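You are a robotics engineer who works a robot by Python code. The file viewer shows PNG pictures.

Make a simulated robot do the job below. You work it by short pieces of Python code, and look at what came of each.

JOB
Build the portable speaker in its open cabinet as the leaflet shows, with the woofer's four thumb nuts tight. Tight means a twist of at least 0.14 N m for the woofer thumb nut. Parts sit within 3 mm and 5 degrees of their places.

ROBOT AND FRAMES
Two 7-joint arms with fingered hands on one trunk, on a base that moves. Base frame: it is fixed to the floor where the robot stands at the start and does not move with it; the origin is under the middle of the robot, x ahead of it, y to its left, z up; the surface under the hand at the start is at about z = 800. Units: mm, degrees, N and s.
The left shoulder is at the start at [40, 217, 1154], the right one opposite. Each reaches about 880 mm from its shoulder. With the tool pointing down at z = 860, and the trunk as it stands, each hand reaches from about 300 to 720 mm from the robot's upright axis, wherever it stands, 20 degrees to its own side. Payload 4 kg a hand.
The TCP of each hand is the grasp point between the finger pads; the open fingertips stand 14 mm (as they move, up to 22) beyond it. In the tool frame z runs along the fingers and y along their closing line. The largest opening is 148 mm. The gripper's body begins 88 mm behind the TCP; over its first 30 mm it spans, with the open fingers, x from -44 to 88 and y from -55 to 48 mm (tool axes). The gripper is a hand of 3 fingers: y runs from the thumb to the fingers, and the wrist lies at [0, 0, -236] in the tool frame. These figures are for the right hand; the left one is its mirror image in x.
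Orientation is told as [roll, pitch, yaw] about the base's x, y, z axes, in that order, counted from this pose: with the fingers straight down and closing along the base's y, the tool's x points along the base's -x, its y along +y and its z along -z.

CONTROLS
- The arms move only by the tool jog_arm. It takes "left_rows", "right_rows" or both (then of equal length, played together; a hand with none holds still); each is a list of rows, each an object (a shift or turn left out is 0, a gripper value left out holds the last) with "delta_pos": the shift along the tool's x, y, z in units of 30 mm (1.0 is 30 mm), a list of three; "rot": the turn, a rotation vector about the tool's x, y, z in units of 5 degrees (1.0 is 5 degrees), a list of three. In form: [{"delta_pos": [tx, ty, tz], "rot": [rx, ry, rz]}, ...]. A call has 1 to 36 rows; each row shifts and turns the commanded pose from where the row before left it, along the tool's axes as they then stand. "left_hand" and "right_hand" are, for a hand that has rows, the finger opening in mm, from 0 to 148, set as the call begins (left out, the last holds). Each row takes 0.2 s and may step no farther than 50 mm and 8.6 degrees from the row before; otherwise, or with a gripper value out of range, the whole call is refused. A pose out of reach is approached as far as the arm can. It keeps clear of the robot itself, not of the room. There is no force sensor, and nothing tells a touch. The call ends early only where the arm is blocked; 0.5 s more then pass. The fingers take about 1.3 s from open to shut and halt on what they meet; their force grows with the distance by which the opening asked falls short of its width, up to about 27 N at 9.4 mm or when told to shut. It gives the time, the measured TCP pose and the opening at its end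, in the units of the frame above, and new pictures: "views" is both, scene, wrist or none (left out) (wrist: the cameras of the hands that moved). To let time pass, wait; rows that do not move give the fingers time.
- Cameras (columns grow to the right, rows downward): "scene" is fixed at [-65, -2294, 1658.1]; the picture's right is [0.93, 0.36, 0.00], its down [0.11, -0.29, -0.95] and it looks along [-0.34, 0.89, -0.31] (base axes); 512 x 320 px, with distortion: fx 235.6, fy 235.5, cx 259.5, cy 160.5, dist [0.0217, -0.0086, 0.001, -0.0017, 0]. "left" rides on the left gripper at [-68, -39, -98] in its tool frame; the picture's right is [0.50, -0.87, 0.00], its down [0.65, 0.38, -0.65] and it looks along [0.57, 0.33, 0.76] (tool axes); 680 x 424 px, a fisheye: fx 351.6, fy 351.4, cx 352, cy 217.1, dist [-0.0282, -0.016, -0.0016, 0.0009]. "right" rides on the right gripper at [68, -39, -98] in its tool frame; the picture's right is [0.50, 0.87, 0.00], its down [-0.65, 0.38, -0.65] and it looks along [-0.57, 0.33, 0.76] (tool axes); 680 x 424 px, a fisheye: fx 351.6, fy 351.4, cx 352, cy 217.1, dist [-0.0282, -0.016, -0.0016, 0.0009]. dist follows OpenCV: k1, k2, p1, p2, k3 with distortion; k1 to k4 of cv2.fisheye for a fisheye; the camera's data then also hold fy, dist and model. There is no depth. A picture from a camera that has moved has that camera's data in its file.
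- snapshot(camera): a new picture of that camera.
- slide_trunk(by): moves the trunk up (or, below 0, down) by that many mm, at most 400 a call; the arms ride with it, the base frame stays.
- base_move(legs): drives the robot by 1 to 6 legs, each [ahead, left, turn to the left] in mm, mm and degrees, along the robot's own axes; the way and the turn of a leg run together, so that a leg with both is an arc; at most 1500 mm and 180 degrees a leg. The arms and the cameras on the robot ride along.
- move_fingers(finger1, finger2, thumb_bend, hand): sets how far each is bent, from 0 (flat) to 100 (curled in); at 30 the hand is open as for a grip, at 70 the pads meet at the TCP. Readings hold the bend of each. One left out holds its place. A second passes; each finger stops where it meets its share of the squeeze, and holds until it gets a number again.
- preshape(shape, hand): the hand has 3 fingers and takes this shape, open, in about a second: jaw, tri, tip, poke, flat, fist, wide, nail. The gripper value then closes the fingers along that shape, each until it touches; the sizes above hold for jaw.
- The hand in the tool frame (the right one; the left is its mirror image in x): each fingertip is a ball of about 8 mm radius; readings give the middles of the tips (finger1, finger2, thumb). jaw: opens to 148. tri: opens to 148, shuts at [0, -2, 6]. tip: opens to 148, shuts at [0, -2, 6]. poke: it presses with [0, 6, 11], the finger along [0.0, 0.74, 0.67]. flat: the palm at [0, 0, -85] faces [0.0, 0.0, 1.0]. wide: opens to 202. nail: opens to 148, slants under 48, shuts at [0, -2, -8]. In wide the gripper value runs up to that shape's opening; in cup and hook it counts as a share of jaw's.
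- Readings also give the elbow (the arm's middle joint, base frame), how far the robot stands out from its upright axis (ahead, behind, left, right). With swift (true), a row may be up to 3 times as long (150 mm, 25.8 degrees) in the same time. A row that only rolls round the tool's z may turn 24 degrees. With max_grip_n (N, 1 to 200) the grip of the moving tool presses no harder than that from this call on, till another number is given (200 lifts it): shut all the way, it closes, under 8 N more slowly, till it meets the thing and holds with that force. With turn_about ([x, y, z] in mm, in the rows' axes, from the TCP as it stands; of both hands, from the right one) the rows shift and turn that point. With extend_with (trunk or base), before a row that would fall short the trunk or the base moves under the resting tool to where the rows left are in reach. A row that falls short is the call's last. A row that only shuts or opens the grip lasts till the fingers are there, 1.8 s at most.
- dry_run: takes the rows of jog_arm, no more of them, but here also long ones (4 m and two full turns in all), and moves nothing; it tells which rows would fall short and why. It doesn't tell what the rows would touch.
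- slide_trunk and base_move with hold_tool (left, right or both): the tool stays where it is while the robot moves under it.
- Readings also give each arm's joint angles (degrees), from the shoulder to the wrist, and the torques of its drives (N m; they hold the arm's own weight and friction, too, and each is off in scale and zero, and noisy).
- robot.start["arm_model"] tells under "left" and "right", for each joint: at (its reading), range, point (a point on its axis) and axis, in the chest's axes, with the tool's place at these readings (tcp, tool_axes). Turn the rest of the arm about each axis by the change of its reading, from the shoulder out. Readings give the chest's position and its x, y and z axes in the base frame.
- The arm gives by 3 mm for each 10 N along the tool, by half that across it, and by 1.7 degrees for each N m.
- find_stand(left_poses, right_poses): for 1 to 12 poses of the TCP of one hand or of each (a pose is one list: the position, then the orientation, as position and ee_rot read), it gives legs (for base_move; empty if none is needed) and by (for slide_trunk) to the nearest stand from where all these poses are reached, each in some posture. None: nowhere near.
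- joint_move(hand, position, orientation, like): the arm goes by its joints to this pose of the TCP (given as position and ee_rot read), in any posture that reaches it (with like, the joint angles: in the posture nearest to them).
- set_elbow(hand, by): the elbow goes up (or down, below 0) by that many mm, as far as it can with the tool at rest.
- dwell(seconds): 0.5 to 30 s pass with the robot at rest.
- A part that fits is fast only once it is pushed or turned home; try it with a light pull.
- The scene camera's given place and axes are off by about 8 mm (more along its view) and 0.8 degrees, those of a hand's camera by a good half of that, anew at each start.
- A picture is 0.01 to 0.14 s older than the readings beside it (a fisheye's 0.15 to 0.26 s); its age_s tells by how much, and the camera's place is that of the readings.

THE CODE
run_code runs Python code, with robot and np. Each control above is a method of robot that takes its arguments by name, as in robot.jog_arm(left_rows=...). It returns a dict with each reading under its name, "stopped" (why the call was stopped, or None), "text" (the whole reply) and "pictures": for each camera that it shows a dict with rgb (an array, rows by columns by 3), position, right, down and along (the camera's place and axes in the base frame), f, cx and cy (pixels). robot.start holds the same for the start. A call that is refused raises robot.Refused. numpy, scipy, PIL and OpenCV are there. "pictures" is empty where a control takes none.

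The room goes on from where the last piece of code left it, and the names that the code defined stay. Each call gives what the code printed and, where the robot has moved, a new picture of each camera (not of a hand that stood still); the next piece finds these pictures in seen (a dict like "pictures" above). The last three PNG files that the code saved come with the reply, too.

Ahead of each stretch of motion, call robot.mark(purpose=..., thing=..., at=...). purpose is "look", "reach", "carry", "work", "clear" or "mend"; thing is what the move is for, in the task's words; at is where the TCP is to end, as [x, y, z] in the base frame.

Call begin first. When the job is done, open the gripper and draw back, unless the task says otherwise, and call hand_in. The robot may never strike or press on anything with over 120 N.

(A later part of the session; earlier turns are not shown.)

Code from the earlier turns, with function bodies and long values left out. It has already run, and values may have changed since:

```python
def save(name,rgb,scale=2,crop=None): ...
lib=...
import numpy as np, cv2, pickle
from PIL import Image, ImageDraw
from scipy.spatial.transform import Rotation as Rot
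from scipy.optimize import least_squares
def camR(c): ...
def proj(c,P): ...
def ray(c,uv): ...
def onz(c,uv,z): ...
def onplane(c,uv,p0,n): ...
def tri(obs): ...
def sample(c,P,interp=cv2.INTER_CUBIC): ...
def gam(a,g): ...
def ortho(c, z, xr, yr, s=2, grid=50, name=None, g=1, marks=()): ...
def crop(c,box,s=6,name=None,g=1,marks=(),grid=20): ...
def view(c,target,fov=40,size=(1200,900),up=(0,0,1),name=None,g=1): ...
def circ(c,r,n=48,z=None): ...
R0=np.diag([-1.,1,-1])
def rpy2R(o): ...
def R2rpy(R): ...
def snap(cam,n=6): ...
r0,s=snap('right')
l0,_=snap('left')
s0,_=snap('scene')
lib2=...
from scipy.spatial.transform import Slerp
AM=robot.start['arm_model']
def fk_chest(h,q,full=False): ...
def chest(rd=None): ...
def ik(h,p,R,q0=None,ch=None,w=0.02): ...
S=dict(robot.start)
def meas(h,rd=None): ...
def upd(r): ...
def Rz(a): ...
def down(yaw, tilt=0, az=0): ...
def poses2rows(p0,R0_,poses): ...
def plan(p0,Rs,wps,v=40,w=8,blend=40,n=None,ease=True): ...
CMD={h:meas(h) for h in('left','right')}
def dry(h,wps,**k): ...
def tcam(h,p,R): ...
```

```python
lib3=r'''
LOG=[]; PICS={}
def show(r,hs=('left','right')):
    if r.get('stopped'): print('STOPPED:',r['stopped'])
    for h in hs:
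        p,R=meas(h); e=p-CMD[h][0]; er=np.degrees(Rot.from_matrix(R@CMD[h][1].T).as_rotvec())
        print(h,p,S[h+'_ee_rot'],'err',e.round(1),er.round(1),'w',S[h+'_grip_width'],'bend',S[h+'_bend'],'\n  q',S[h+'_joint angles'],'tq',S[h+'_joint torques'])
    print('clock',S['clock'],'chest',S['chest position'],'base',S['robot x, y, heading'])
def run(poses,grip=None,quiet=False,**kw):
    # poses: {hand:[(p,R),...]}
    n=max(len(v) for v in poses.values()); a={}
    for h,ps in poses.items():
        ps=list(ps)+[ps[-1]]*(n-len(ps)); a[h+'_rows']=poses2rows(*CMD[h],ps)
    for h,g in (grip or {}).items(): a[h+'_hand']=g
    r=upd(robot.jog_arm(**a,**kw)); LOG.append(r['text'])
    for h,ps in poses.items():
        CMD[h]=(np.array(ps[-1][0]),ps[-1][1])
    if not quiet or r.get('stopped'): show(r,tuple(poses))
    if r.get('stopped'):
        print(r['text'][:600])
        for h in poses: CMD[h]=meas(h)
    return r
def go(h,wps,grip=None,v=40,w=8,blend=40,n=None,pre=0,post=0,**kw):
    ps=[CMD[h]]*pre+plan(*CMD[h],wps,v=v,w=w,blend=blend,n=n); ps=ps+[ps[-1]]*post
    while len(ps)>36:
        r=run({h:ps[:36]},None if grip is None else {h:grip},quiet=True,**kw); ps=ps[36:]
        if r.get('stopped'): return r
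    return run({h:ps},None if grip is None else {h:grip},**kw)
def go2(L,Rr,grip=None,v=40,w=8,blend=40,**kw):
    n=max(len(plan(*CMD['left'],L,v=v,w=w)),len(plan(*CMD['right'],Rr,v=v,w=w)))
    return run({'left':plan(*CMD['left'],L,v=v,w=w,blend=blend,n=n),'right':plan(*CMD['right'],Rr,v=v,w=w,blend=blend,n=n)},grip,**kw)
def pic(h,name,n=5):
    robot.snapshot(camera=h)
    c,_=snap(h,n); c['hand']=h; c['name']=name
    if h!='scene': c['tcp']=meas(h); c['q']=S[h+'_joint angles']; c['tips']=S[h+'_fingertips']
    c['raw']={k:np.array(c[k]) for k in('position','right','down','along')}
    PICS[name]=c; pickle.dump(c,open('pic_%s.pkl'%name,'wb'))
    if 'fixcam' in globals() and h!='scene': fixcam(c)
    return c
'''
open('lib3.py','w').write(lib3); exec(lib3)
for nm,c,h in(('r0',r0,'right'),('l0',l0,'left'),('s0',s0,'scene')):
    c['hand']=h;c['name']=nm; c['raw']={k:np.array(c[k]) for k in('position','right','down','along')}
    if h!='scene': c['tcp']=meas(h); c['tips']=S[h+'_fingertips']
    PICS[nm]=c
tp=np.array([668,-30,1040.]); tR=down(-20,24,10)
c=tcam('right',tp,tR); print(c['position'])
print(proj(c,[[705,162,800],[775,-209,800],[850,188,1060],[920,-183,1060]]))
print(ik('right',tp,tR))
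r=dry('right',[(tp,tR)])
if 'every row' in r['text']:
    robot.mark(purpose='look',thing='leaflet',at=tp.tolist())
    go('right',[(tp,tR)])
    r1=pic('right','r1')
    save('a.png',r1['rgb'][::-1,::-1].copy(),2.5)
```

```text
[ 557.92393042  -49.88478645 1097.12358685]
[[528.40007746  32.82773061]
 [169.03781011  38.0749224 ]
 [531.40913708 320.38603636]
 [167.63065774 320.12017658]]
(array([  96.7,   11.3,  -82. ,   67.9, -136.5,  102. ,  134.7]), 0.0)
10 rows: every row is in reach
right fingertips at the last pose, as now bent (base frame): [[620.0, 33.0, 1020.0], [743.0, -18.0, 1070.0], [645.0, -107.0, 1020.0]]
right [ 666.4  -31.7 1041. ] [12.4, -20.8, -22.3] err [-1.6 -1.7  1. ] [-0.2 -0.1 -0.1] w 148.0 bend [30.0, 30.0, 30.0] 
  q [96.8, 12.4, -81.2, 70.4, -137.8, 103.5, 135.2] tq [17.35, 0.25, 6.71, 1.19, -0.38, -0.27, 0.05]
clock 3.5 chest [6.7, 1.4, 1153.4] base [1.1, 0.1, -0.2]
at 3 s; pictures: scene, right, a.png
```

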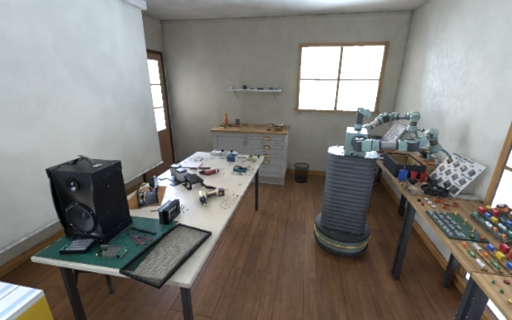

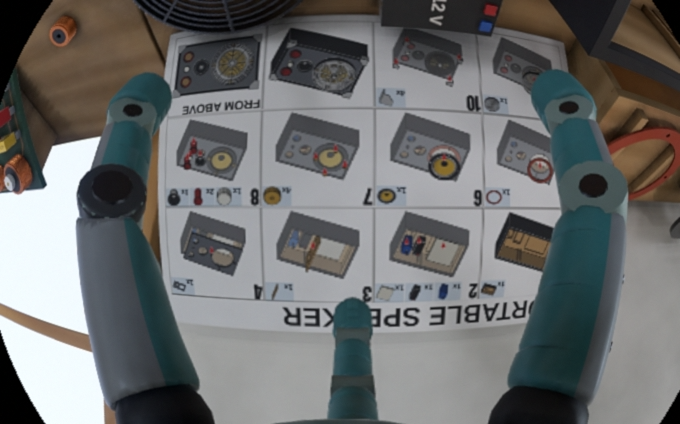

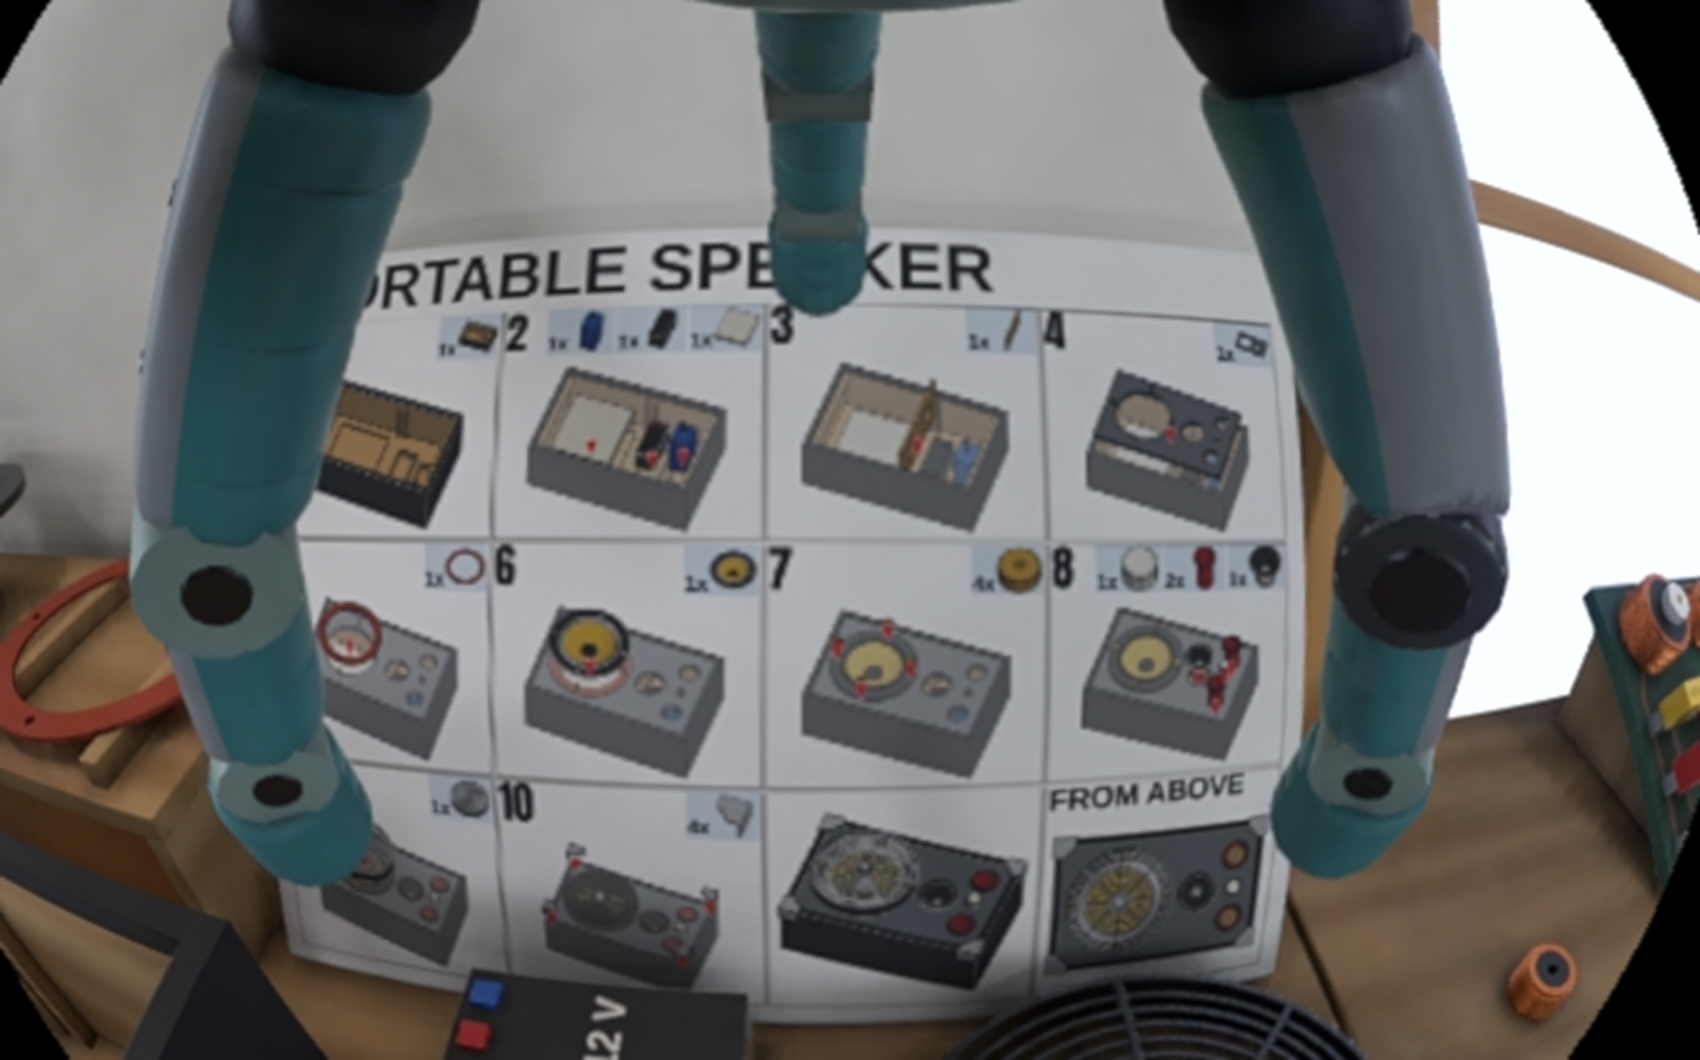

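```python
r1=pic('right','r1',20)
def cr180(c,box,s,name,g=1):
    im=crop(c,box,s,grid=0,g=g)[::-1,::-1].copy(); Image.fromarray(im).save(name)
cr180(r1,(260,205,490,305),7,'a.png',.7)
cr180(r1,(160,110,380,305),6,'b.png',.7)
cr180(r1,(160,10,510,115),5,'c.png',.6)
```

```text
at 3 s; pictures: a.png, b.png, c.png
```

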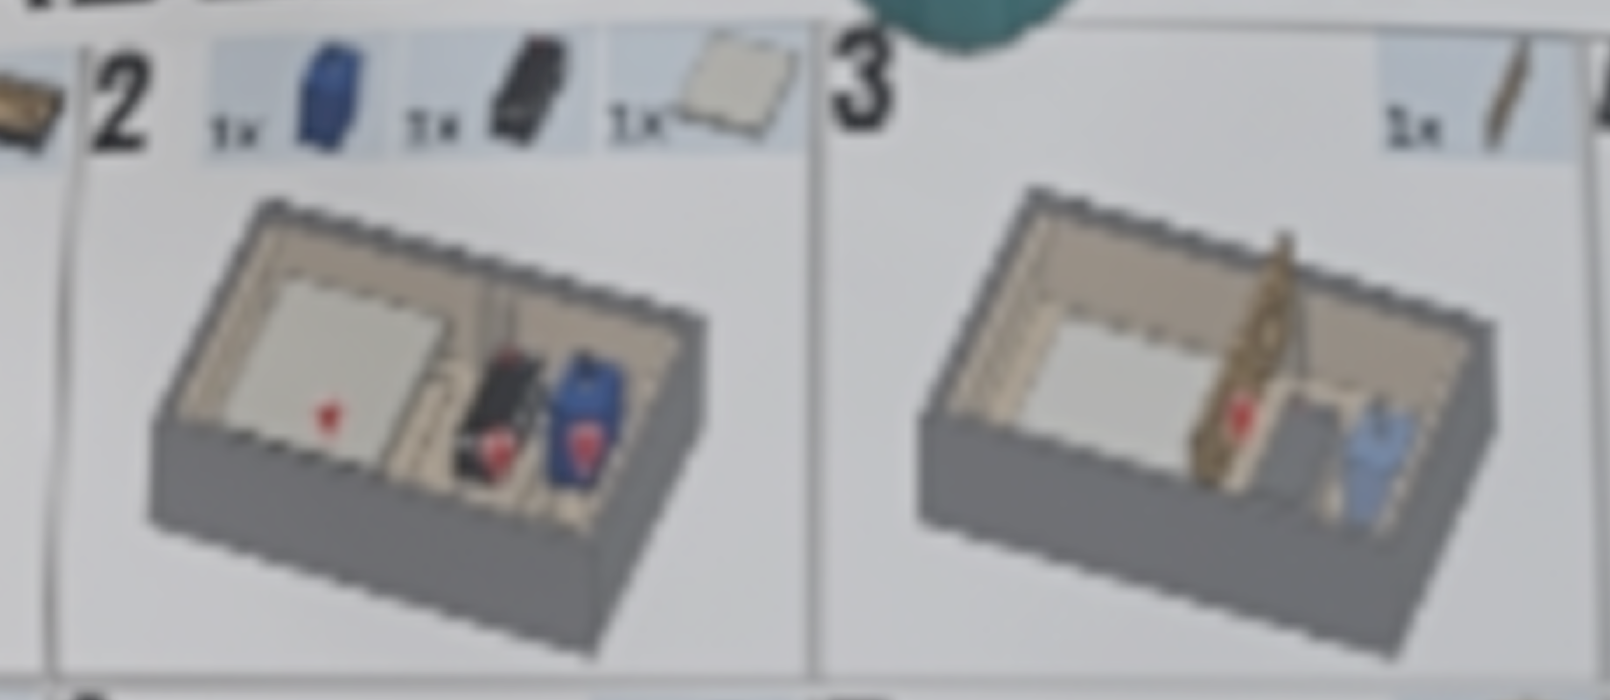

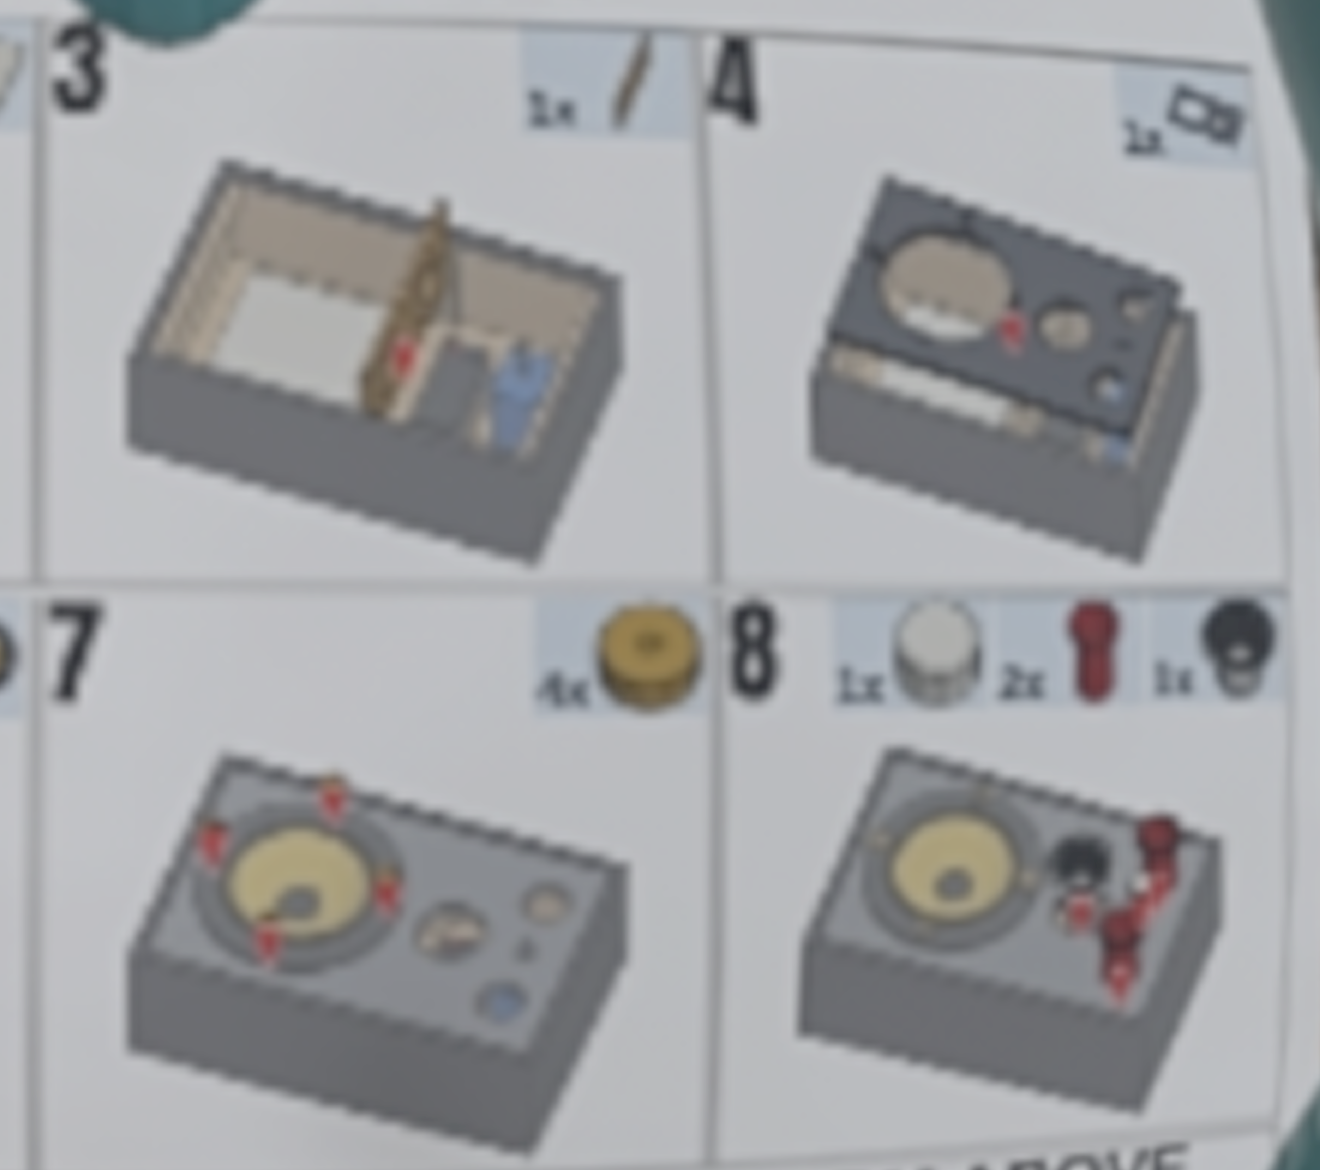

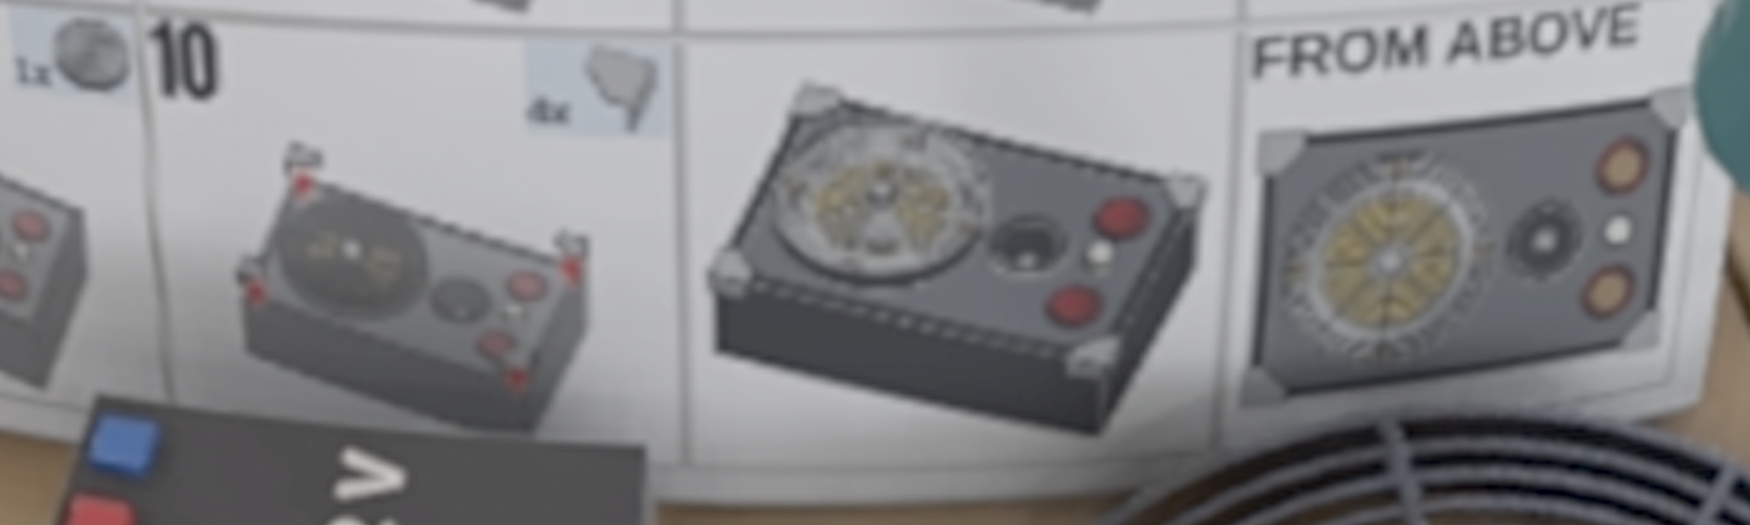

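```python
a=ortho(l0,930,(300,680),(50,530),2.2,grid=20); b=ortho(r0,930,(300,680),(0,380),2.2,grid=20)
Image.fromarray(np.hstack([a,b])).save('a.png')
a=ortho(l0,820,(330,650),(50,520),2.2,grid=20); b=ortho(r0,820,(330,650),(80,420),2.2,grid=20)
Image.fromarray(np.hstack([a,b])).save('b.png')
a=crop(r0,(330,80,450,200),7,g=.7); b=crop(l0,(560,0,660,120),7,g=.7)
Image.fromarray(np.hstack([a,b])).save('c.png')
```

```text
at 3 s; pictures: a.png, b.png, c.png
```

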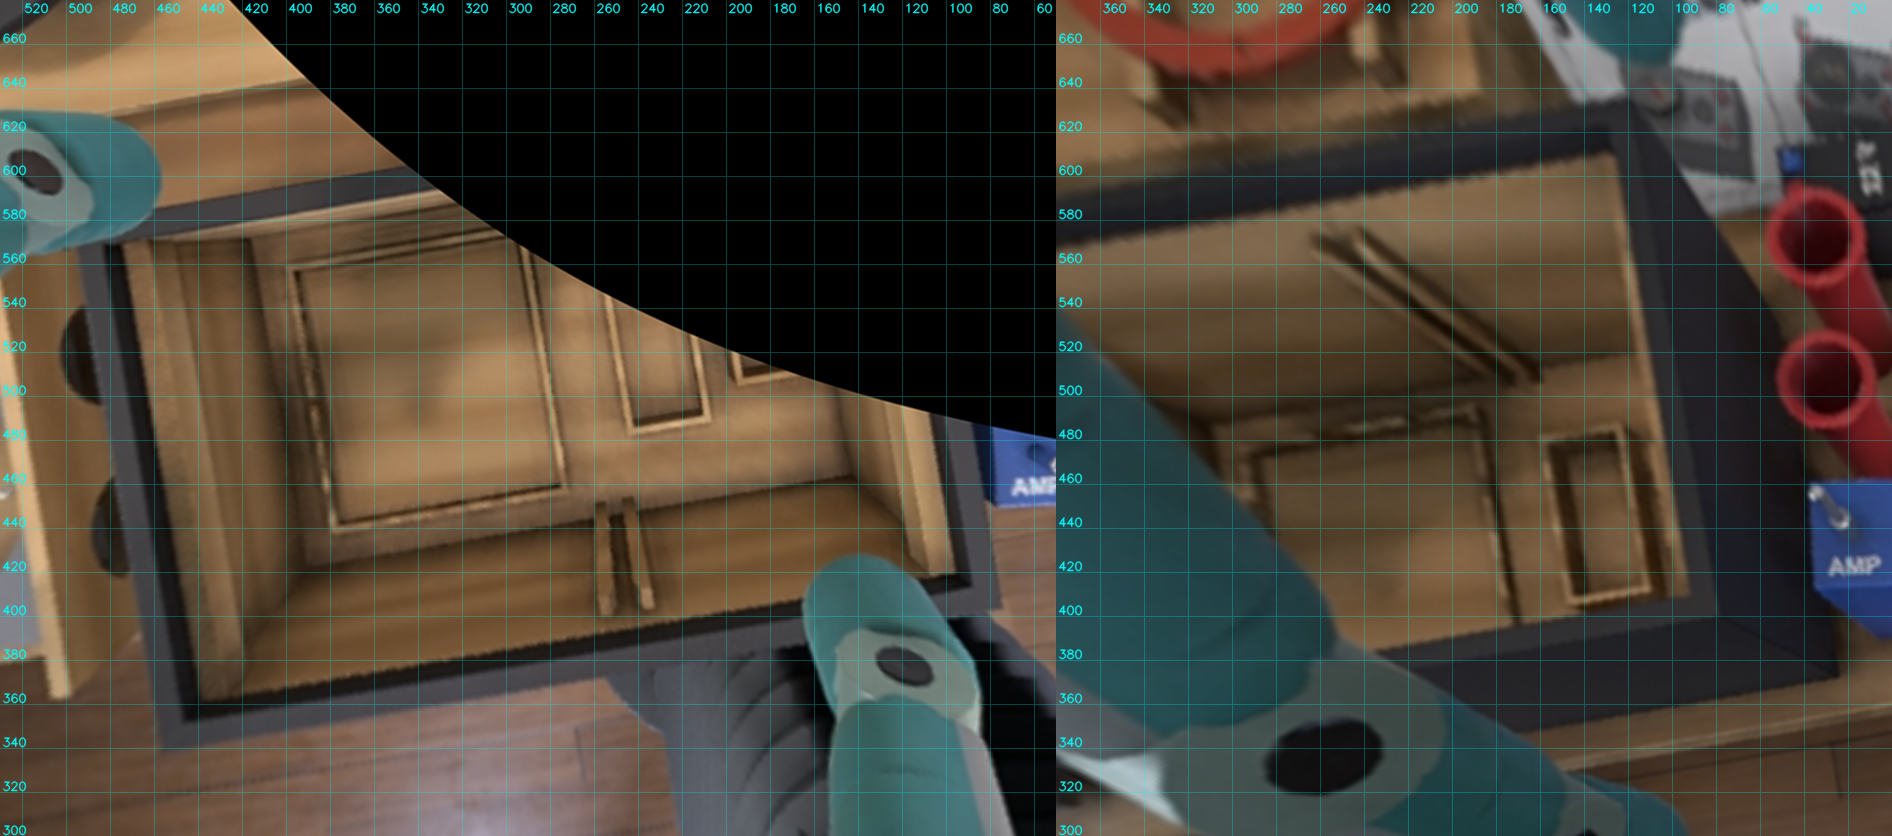

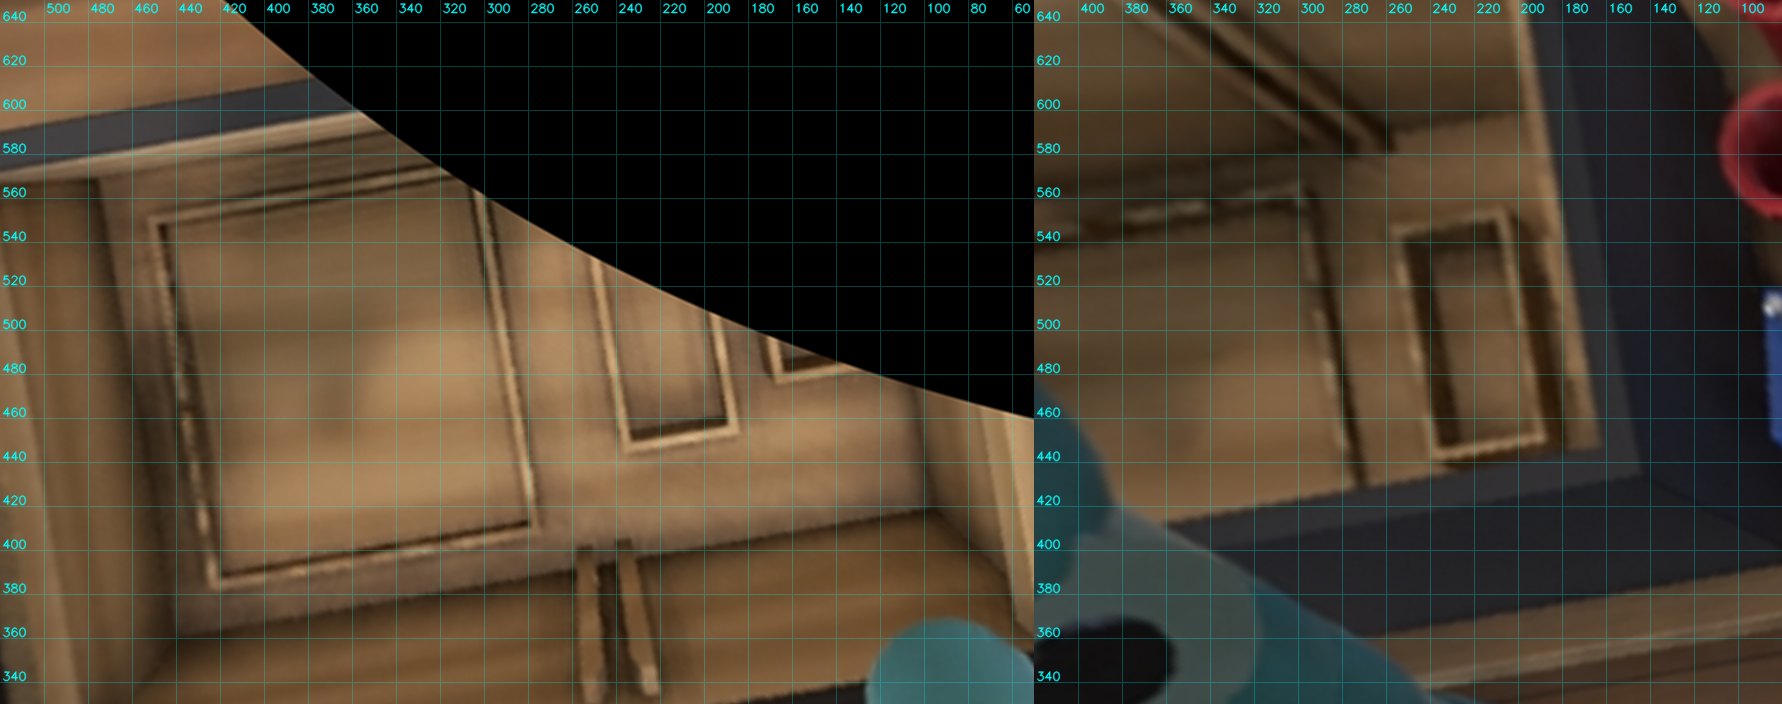

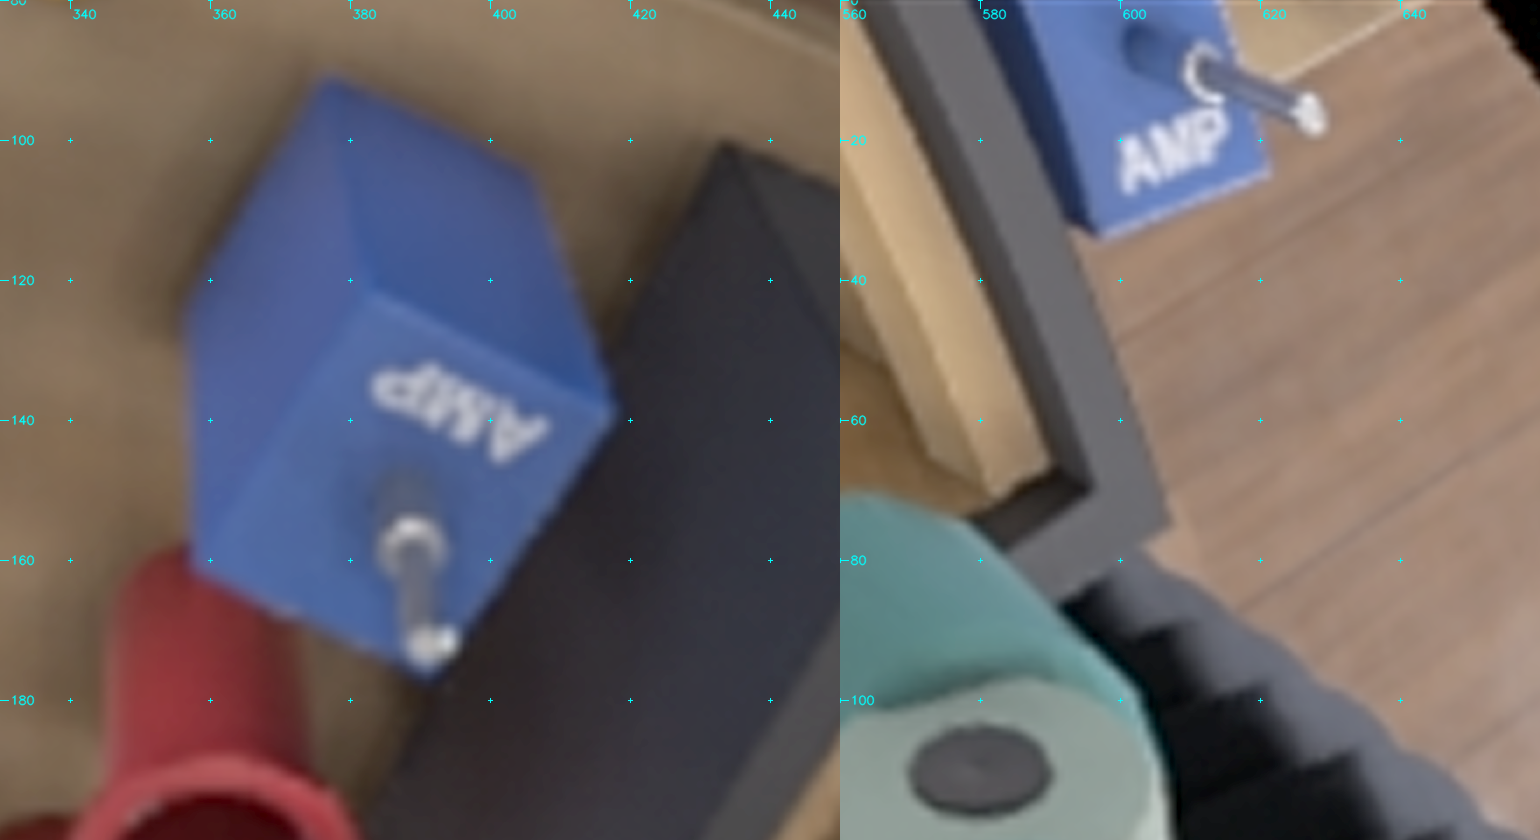

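```python
def toolcam(c):
    p,R=c['tcp']; d=dict(c); d['position']=R.T@(c['position']-p)
    for k in('right','down','along'): d[k]=R.T@c[k]
    return d
tc=toolcam(r0); print({k:np.round(tc[k],3) for k in('position','right','down','along')})
# thumb plane x=0; which side of the picture?
print(proj(tc,[[0,-82,6],[71,41,6],[-71,41,6],[0,0,6]]))
for off in(8,10,12):
    print(off,onplane(tc,[[132.5,110],[111,186],[146,72],[150,400]],[off,0,0],np.array([1,0,0.])).round(1))
print(tri([(r0,[418,138]),(l0,[597.5,33.8])]));print(tri([(r0,[382.5,121.5]),(l0,[621.5,25])]))
print(tri([(r0,[389,158]),(l0,[612.5,10.5])]));print(tri([(r0,[391.5,172]),(l0,[627,16])]))
z=tri([(r0,[418,138]),(l0,[597.5,33.8])])[0][2]
print(onz(r0,[[418,138],[382.5,121.5],[357.3,161],[391.5,177.5]],z))
print(onz(r0,[[406,105.5],[377,90.5],[356,124]],800))
tips=np.array(r0['tips']); p,R=r0['tcp']
mk=[]
for t in tips:
    d=(t-tc['position']); d/=np.linalg.norm(d); e1=np.cross(d,[0,0,1]); e1/=np.linalg.norm(e1); e2=np.cross(d,e1); a=np.linspace(0,6.29,40)
    mk.append(t+8*(np.cos(a)[:,None]*e1+np.sin(a)[:,None]*e2))
crop(tc,(60,40,660,424),2.5,name='a.png',marks=mk,grid=50);
```

```text
{'position': array([ 68.14 , -39.881, -97.681]), 'right': array([0.499, 0.867, 0.001]), 'down': array([-0.655,  0.378, -0.654]), 'along': array([-0.567,  0.326,  0.756])}
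[[151.78505602 105.89411031]
 [555.32860099 106.07072845]
 [353.51864135 317.11681742]
 [353.88426258 195.18299313]]
8 [[  8.  -81.  -12.3]
 [  8.  -69.1 -43.4]
 [  8.  -91.   12.9]
 [  8.  -42.9 -84.4]]
10 [[ 10.  -79.7 -15.1]
 [ 10.  -68.1 -45.2]
 [ 10.  -89.3   9.2]
 [ 10.  -42.8 -84.8]]
12 [[ 12.  -78.3 -18. ]
 [ 12.  -67.2 -47. ]
 [ 12.  -87.6   5.6]
 [ 12.  -42.7 -85.3]]
(array([428.01353879,  51.58340914, 888.66097975]), array([-2.4,  0.9, -1.4,  2.7]))
(array([430.35748813,   9.21372108, 889.22156266]), array([-1.5,  0.6, -1.1,  1.8]))
(array([456.73588655,  31.9891532 , 906.21419427]), array([-2. ,  0.9, -1.4,  2.3]))
(array([457.13905978,  32.46993208, 931.85911498]), array([-2.2,  1. , -1.7,  2.5]))
[[425.71464309  53.21552895 888.66097975]
 [429.16340691  10.3109583  888.66097975]
 [483.8262028   12.45993895 888.66097975]
 [483.11205675  57.17359204 888.66097975]]
[[425.60456284  51.77123    800.        ]
 [427.46610011   9.0917238  800.        ]
 [481.70279381  10.52874419 800.        ]]
at 3 s; pictures: a.png
```

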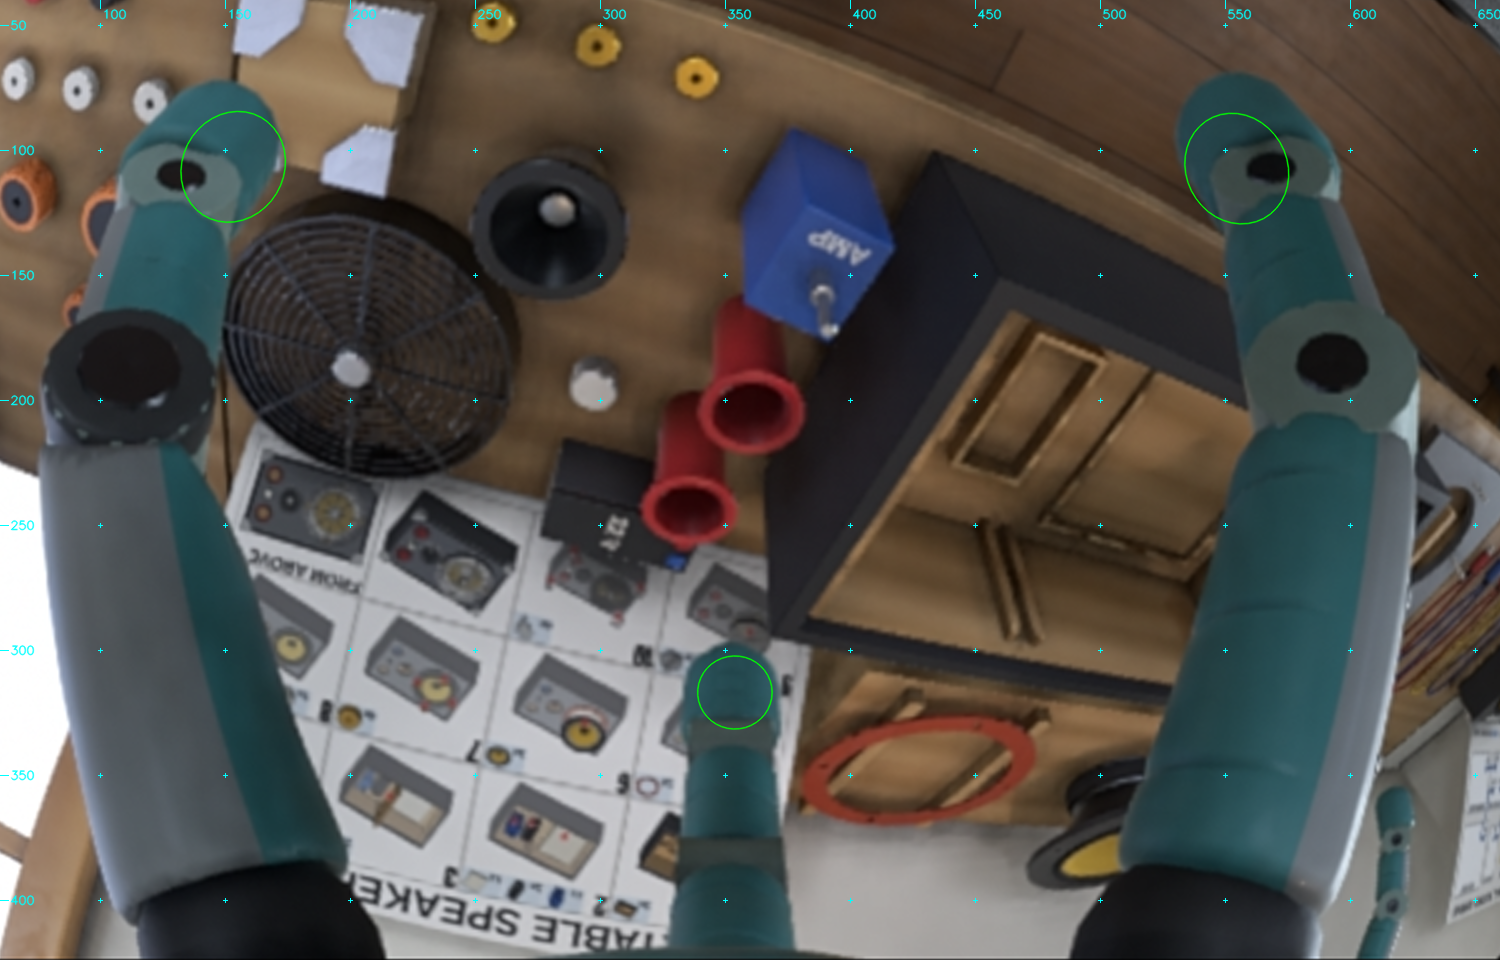

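```python
mk=[circ([0,0,z],r) for z,r in((800,230),(500,230),(1000,230),(130,276))]
crop(s0,(300,100,420,270),6,name='a.png',marks=mk,g=.7)
mk=[circ([0,0,z],r,120) for z,r in((800,230),(500,230),(1000,230))]
crop(l0,(440,60,680,424),3,name='b.png',marks=mk,g=.6)
crop(r0,(480,0,680,120),5,name='c.png',marks=mk,g=.6);
```

```text
at 3 s; pictures: a.png, b.png, c.png
```

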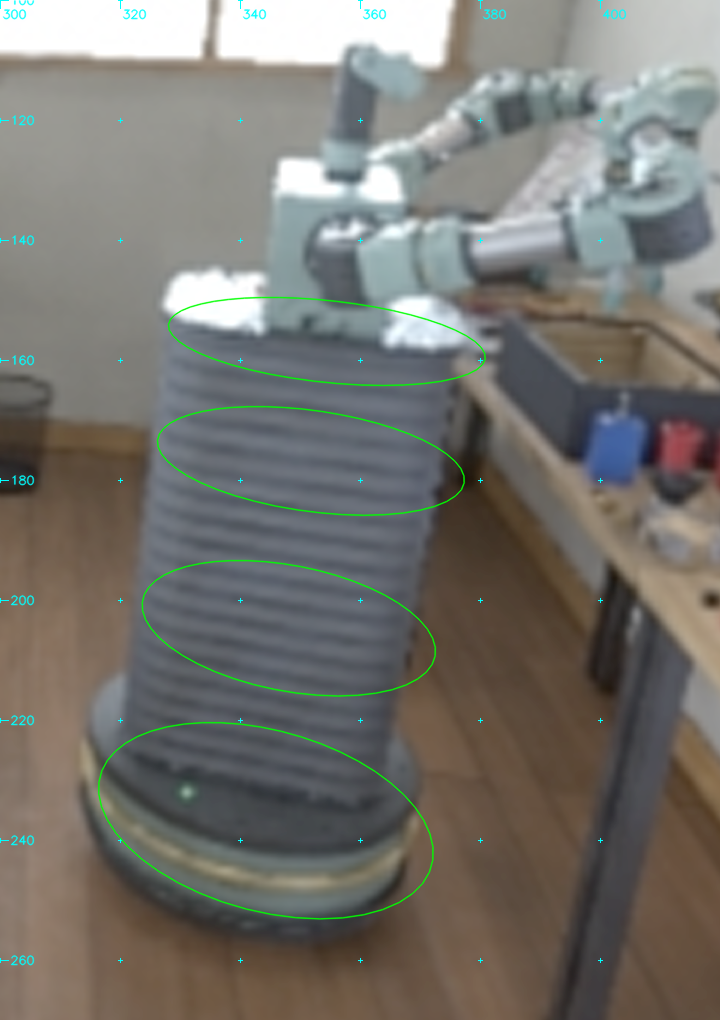

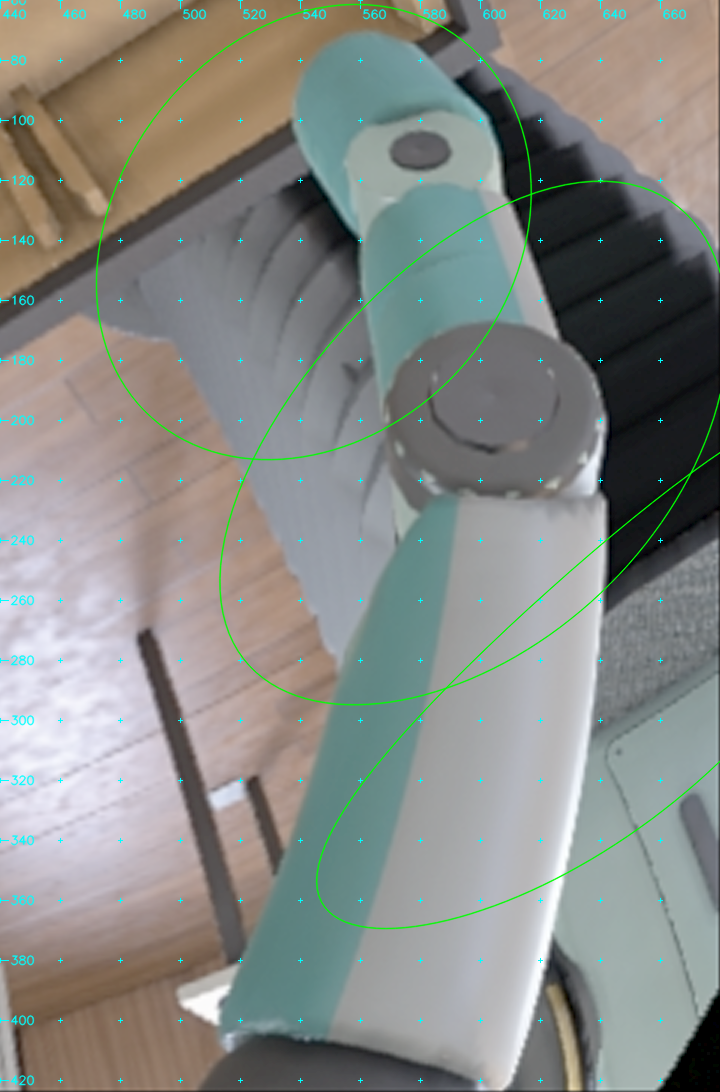

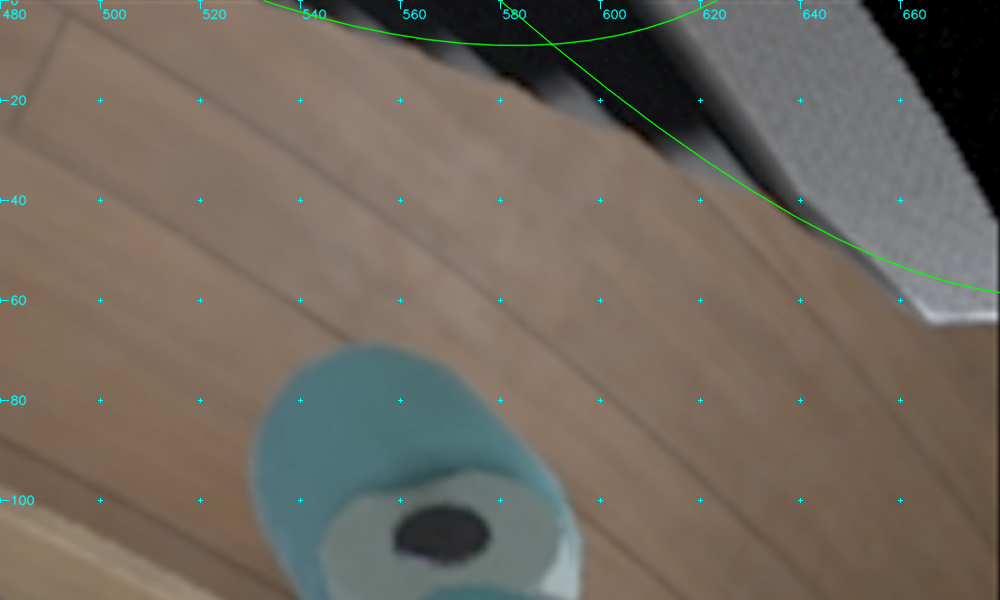

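```python
robot.mark(purpose='reach',thing='battery',at=[680,30,850])
r=upd(robot.base_move(legs=[[60,206,9.8]],hold_tool='right')); print(r['text'])
old=dict(CMD); CMD={h:meas(h) for h in CMD}
l1=pic('left','l1'); r2=pic('right','r2')
save('a.png',l1['rgb'],2.5)
ortho(l1,800,(200,950),(350,1100),1.6,name='b.png');
```

```text
clock: 8.6
left_position: [497.1, 592.7, 1115.7]
left_ee_rot: [0.0, 0.0, 9.5]
left_grip_width: 147.8
left_shape: jaw
left_bend: [30.0, 30.0, 30.0]
left_fingertips: [[-71.0, 41.3, 6.8], [71.6, 40.9, 6.2], [0.5, -82.0, 6.1]]
left_joint angles: [123.5, 45.2, -107.2, 86.5, -109.6, 122.1, -92.6]
left_joint torques: [16.28, -3.72, 7.18, -1.8, -0.12, -0.09, 0.21]
left_elbow: [239.2, 707.2, 1301.3]
right_position: [666.7, -38.4, 1042.3]
right_ee_rot: [12.7, -20.8, -22.4]
right_grip_width: 148.0
right_shape: jaw
right_bend: [30.0, 30.0, 30.0]
right_fingertips: [[70.5, 41.0, 5.9], [-70.4, 40.8, 5.8], [-0.1, -81.5, 6.1]]
right_joint angles: [95.9, 57.6, -78.5, 100.3, -133.9, 106.0, 128.0]
right_joint torques: [11.44, -1.46, 6.37, 0.41, -0.31, -0.45, -0.01]
right_elbow: [381.9, -252.4, 1182.5]
trunk travel left (down, up): [-325.0, 181.0]
robot x, y, heading: [42.7, 211.1, 9.4]
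stands out: [662.0, 276.0, 531.0, 582.0]
chest position: [48.4, 208.8, 1154.3]
chest axes: [[0.9863, 0.165, -0.0043], [-0.165, 0.9863, 0.0003], [0.0043, 0.0004, 1.0]]
at 9 s; pictures: scene, right, left, a.png, b.png
```

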